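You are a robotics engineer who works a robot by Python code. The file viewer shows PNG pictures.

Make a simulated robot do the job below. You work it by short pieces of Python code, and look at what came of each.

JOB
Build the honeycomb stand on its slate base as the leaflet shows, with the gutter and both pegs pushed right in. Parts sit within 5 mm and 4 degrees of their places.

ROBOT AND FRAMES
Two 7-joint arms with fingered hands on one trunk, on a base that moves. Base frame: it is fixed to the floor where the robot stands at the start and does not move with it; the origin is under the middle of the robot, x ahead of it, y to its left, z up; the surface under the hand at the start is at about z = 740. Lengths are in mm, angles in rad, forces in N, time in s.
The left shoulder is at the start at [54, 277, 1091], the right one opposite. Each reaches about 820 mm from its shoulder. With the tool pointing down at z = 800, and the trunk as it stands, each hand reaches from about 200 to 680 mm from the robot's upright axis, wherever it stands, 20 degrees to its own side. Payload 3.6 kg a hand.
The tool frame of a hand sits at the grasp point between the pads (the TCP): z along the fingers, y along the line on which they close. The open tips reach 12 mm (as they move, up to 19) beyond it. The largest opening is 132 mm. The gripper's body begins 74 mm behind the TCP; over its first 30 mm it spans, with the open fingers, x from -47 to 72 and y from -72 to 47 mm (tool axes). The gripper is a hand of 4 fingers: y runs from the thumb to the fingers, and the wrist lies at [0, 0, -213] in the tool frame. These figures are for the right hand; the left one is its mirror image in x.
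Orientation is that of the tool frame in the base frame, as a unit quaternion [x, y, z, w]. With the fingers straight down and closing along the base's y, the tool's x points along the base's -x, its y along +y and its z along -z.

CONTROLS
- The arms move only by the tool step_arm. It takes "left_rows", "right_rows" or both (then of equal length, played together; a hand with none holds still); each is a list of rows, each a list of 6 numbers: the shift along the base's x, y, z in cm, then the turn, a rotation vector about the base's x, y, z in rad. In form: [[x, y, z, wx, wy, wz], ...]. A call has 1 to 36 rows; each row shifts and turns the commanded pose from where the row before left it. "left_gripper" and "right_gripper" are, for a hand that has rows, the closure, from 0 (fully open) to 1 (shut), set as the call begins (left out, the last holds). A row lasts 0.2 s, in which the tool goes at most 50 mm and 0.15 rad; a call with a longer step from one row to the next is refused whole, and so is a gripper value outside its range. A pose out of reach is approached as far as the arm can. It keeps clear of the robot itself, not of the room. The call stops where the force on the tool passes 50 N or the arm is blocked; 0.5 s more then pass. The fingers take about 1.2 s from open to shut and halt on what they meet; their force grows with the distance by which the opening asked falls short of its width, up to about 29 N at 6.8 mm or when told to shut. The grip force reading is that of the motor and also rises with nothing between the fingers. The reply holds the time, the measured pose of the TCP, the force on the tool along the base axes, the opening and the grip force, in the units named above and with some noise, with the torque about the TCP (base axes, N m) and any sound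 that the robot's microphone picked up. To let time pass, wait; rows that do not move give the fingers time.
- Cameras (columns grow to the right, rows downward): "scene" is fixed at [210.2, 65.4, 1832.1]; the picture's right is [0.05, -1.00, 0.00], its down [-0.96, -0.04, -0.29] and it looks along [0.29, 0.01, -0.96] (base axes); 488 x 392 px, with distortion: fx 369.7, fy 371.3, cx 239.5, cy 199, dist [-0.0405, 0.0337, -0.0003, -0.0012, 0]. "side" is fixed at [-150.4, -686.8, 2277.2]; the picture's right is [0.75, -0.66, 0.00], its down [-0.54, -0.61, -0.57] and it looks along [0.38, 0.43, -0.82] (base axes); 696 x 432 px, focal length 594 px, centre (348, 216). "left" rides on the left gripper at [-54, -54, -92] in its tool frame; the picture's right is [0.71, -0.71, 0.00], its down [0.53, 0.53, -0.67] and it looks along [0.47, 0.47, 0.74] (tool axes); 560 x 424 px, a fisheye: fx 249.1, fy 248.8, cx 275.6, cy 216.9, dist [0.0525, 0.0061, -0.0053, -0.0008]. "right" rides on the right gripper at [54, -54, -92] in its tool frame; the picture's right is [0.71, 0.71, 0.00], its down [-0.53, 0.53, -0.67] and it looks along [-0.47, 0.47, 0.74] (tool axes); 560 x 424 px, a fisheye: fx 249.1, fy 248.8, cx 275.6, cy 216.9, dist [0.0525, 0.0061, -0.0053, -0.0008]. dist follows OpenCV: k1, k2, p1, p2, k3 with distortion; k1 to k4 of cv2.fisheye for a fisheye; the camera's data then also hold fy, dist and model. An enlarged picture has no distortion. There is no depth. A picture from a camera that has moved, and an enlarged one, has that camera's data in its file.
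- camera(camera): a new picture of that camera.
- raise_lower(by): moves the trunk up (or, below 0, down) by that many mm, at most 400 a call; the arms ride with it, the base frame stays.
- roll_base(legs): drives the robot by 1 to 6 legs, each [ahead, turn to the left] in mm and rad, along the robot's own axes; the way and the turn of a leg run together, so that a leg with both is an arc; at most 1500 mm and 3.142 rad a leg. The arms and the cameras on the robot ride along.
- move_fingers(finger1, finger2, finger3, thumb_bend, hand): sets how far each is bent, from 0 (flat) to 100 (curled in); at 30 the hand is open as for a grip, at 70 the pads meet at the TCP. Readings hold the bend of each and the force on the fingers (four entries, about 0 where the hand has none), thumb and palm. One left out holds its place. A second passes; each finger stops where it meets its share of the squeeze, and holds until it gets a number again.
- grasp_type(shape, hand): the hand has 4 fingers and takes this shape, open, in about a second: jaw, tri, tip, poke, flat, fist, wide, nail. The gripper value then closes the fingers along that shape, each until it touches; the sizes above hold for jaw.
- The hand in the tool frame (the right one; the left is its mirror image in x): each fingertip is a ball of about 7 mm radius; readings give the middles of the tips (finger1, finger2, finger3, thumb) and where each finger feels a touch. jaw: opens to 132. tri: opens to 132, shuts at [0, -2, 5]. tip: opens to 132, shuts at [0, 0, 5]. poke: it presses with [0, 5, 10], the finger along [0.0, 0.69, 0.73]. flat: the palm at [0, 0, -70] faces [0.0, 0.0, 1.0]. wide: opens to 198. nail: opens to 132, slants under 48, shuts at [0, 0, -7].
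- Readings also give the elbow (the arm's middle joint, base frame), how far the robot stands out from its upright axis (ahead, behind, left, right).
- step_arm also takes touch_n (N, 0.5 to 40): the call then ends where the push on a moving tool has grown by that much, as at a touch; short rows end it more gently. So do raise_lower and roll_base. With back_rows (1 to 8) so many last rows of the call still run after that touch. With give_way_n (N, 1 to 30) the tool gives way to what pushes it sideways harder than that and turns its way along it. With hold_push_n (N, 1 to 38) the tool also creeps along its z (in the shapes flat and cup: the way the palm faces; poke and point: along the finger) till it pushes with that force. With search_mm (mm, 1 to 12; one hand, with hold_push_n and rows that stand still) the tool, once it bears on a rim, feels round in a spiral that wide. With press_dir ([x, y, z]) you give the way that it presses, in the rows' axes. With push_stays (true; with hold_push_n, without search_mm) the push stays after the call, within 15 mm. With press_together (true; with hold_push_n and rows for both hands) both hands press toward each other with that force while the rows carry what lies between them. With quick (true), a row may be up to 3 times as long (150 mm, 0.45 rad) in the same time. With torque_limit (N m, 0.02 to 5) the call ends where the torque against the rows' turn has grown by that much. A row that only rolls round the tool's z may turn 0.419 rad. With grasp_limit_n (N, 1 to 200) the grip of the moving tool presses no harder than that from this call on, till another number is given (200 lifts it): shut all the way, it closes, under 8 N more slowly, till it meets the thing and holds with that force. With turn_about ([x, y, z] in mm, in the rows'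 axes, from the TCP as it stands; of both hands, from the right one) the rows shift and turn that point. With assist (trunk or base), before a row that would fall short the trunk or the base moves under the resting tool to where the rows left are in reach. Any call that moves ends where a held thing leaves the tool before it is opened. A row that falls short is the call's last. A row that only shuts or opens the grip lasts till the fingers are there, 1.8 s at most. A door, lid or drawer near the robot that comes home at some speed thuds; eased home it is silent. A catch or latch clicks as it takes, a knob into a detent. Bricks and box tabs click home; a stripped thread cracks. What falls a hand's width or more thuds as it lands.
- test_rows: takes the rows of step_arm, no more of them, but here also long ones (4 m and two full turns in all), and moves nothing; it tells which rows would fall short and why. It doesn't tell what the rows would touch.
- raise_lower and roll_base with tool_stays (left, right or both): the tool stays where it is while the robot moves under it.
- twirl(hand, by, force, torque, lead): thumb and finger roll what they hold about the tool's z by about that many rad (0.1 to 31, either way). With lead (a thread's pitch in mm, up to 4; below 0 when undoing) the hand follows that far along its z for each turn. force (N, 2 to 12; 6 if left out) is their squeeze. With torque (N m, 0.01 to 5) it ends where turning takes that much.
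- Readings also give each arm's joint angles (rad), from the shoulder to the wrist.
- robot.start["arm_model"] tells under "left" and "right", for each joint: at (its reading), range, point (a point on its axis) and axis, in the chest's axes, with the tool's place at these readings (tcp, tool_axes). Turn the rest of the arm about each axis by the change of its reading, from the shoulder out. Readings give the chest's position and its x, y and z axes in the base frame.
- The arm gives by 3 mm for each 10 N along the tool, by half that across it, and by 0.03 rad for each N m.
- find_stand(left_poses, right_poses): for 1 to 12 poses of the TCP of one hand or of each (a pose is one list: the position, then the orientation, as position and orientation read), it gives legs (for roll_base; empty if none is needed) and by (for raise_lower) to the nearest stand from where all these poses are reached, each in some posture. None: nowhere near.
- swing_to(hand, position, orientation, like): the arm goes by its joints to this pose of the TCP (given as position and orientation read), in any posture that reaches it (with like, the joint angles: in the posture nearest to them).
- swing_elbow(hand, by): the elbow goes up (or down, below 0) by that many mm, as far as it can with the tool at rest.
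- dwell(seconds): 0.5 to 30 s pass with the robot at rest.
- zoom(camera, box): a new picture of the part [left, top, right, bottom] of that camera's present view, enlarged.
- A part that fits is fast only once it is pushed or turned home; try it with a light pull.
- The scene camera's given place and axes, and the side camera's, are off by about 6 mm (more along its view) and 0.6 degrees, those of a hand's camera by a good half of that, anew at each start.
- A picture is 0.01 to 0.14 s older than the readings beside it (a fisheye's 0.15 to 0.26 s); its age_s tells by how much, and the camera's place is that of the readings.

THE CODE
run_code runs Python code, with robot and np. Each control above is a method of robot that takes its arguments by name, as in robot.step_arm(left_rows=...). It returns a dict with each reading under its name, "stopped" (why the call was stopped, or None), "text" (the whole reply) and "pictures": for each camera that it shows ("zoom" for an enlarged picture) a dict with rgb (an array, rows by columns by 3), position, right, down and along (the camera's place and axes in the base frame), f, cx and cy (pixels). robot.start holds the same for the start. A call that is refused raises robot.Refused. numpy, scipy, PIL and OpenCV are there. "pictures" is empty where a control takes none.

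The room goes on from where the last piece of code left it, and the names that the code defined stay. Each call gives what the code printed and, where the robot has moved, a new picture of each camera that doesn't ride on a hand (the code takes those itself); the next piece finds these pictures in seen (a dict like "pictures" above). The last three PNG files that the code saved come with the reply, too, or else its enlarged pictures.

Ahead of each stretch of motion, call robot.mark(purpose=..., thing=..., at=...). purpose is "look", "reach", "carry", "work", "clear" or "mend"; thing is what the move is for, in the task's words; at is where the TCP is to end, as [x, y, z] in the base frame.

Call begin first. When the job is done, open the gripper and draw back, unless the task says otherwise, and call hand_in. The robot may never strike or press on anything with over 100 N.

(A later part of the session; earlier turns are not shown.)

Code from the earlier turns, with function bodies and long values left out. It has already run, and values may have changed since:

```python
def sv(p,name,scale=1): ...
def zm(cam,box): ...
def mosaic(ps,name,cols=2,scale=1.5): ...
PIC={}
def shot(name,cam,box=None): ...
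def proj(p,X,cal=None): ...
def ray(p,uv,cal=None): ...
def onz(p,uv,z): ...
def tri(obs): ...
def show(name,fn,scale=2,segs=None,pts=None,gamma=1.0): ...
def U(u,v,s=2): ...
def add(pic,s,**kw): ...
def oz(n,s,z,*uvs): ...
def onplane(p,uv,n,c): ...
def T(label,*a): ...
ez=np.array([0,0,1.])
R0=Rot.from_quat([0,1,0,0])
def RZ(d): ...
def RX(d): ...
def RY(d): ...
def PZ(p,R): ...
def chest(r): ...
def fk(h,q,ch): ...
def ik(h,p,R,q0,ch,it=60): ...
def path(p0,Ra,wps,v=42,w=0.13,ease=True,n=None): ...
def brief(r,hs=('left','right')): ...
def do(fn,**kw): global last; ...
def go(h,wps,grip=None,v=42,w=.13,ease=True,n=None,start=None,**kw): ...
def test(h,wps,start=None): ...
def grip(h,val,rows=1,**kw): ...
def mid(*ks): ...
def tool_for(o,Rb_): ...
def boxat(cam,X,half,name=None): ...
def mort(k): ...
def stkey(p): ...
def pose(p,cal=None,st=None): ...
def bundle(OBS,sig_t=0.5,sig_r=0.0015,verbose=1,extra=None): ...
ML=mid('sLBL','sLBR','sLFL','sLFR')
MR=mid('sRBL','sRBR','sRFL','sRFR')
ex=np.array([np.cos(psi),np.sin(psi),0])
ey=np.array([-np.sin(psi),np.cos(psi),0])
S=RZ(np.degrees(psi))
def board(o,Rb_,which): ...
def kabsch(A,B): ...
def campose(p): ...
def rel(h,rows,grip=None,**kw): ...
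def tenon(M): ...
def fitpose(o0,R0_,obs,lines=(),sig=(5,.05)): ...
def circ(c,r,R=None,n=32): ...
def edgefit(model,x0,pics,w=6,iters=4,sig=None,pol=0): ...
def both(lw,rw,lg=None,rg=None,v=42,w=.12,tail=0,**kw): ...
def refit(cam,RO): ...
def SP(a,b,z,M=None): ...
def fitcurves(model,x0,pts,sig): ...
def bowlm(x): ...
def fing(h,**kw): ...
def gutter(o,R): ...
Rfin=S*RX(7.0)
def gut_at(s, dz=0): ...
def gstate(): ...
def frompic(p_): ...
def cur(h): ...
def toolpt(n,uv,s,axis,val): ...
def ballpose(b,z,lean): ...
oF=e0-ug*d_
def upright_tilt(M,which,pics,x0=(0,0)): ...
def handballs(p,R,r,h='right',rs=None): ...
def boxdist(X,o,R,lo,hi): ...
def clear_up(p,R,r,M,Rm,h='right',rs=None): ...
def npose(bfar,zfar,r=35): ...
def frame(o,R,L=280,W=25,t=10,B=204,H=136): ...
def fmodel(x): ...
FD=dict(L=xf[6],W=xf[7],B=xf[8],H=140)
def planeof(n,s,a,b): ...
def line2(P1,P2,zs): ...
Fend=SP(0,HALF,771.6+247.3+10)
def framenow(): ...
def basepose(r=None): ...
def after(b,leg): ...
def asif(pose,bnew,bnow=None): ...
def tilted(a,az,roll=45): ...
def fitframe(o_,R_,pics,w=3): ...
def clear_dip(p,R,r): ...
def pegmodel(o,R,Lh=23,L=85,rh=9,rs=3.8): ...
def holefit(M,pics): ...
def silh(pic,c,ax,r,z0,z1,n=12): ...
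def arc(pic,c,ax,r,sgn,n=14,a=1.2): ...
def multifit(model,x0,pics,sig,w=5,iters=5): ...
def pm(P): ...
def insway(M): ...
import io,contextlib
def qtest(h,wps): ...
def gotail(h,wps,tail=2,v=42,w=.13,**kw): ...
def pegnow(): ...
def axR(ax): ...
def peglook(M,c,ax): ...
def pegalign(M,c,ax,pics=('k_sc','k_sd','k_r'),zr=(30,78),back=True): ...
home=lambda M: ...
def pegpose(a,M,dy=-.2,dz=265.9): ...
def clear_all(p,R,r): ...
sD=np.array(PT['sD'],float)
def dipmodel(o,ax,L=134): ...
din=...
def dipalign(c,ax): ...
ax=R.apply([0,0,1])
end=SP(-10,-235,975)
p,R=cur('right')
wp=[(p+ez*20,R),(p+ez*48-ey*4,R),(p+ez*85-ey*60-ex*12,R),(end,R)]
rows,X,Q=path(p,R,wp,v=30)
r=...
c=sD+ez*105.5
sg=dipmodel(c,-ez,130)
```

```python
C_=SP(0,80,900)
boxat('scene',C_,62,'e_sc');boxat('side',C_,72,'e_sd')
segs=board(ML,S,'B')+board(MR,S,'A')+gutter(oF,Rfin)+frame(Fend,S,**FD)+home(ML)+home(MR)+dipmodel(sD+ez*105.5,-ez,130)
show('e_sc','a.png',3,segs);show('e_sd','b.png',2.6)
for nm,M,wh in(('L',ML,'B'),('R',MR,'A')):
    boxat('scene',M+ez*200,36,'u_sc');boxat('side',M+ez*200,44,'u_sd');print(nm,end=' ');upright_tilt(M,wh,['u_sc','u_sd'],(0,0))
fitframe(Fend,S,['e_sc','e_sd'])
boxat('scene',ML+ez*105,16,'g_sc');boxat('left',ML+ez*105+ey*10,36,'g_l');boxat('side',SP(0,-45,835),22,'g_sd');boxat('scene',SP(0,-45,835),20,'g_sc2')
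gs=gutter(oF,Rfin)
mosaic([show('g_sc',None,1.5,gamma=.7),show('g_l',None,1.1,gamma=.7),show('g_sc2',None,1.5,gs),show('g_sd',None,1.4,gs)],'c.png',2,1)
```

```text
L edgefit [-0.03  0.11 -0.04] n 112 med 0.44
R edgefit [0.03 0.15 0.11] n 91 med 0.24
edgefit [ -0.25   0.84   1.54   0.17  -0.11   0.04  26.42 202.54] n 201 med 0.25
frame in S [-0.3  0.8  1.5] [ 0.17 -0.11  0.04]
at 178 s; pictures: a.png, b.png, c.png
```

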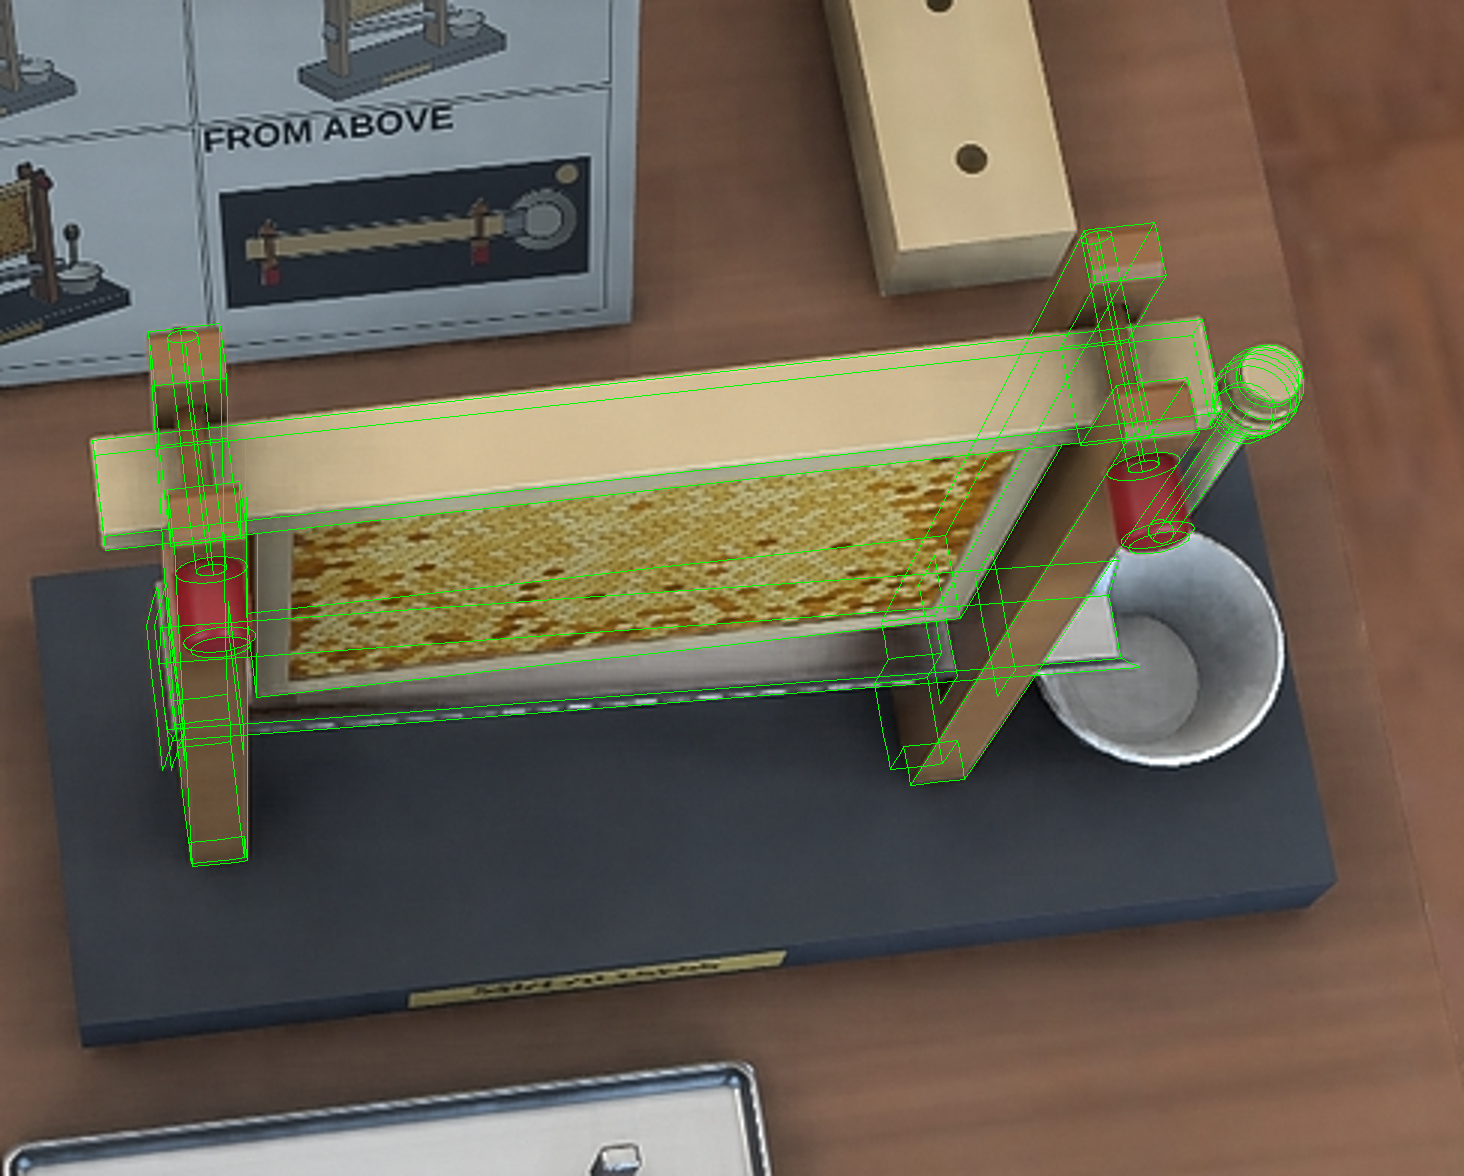

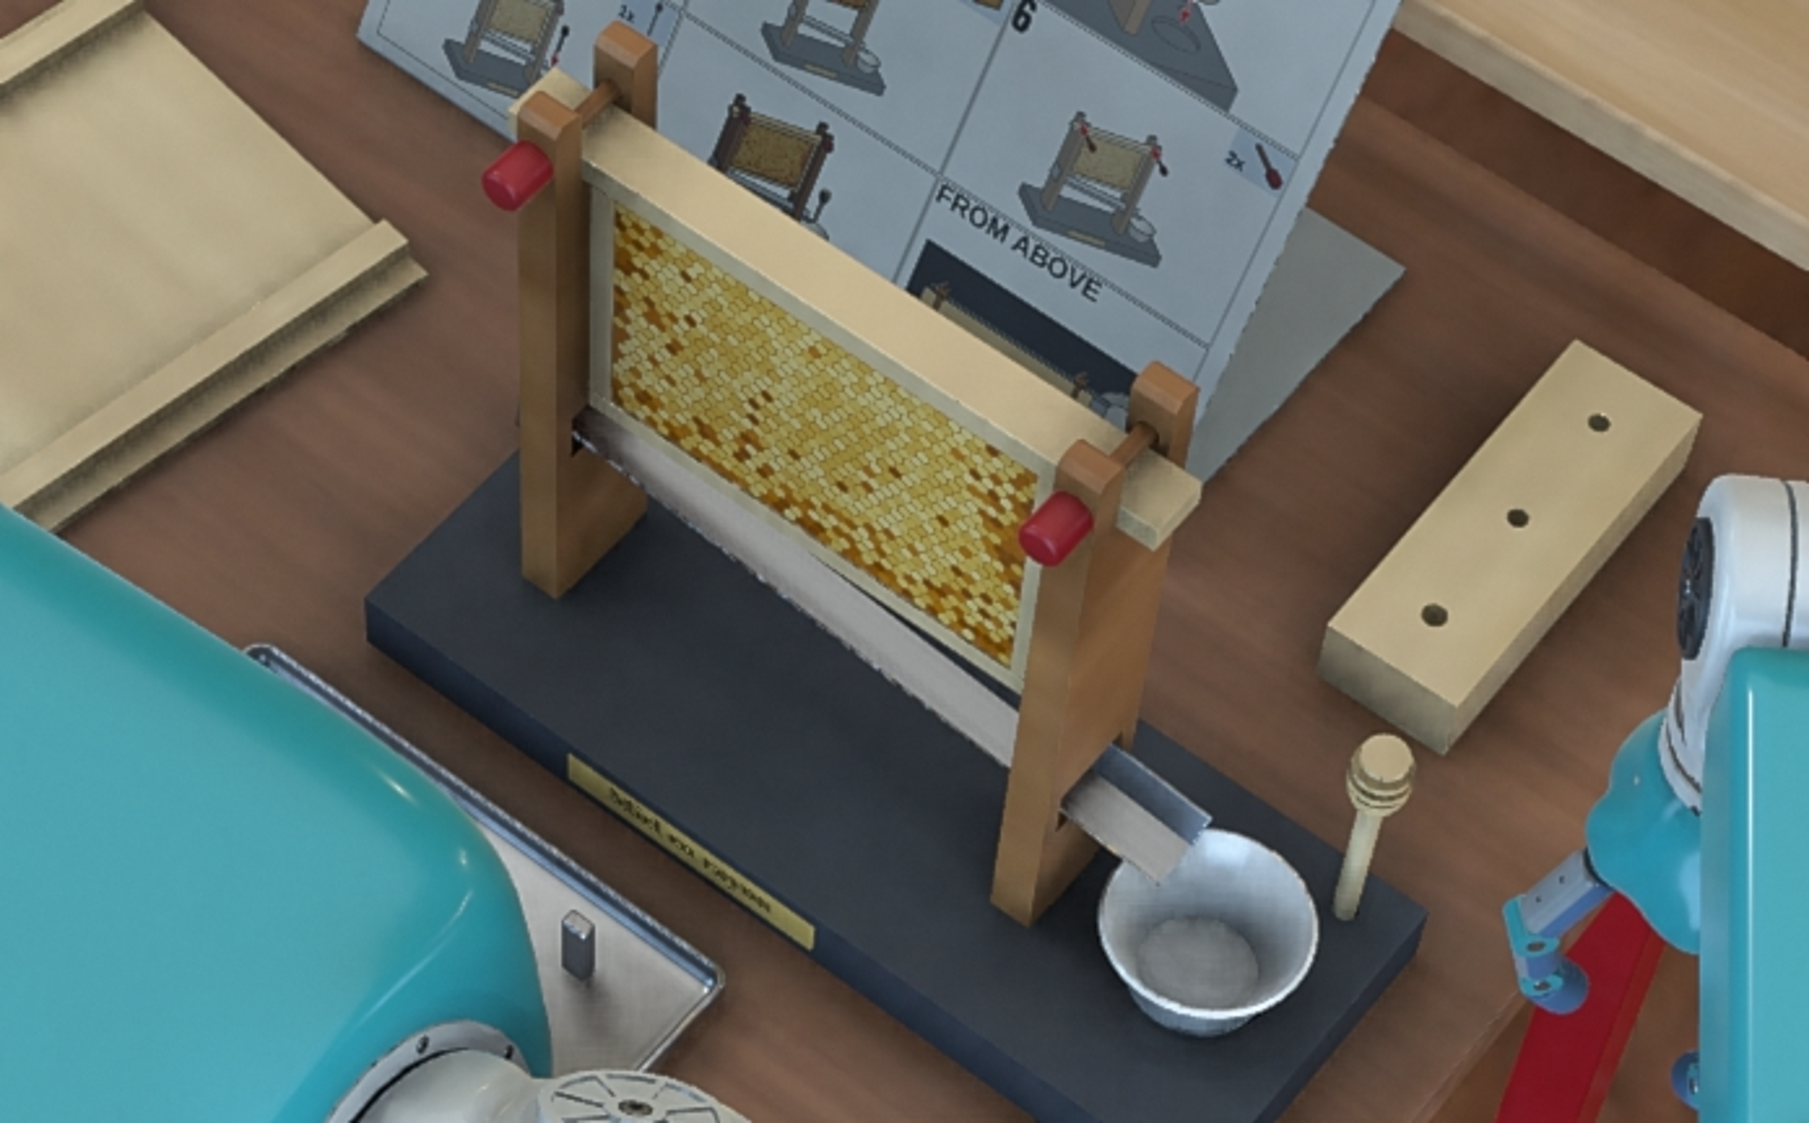

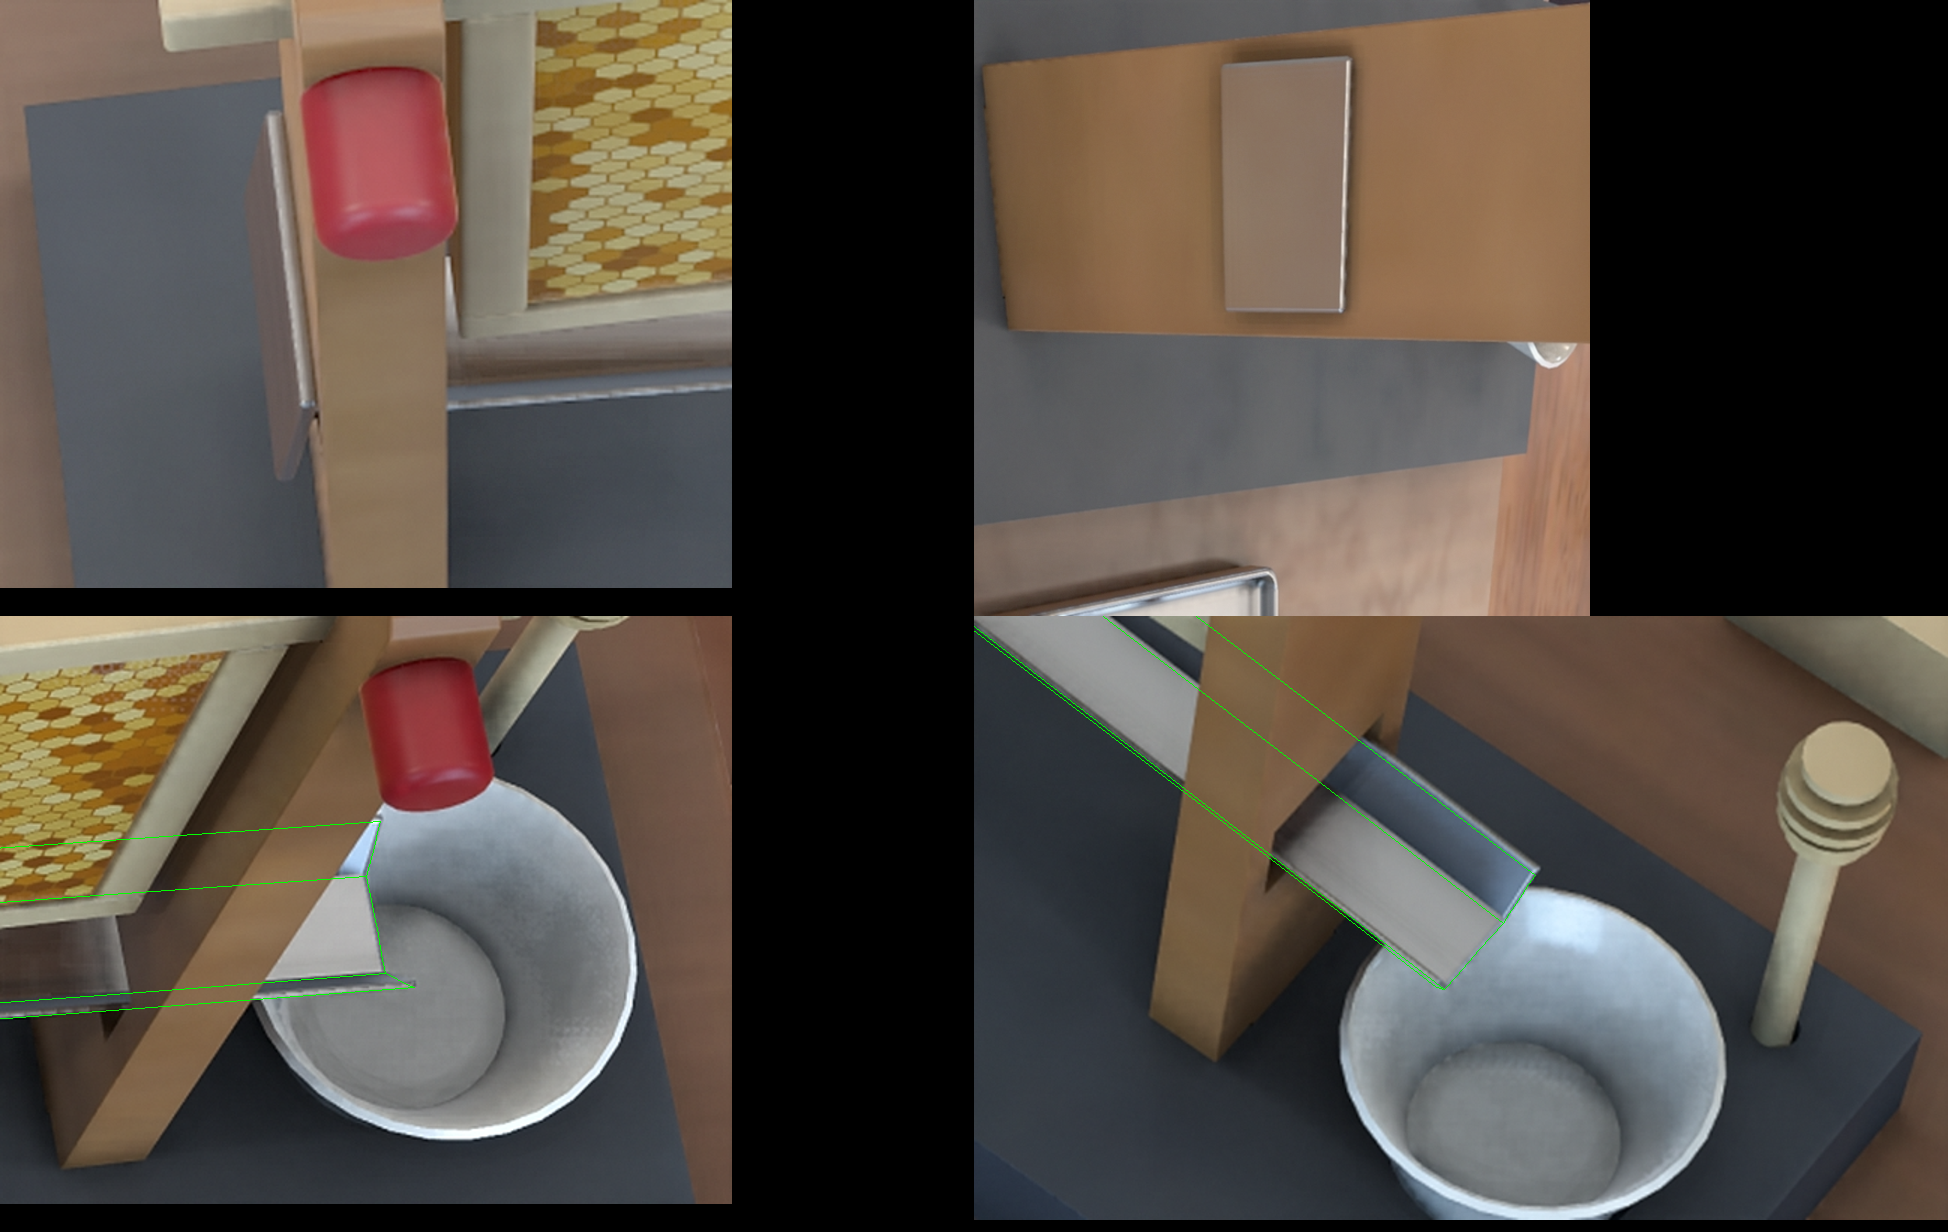

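Request:
hand_in()

```text
Handed in.
```

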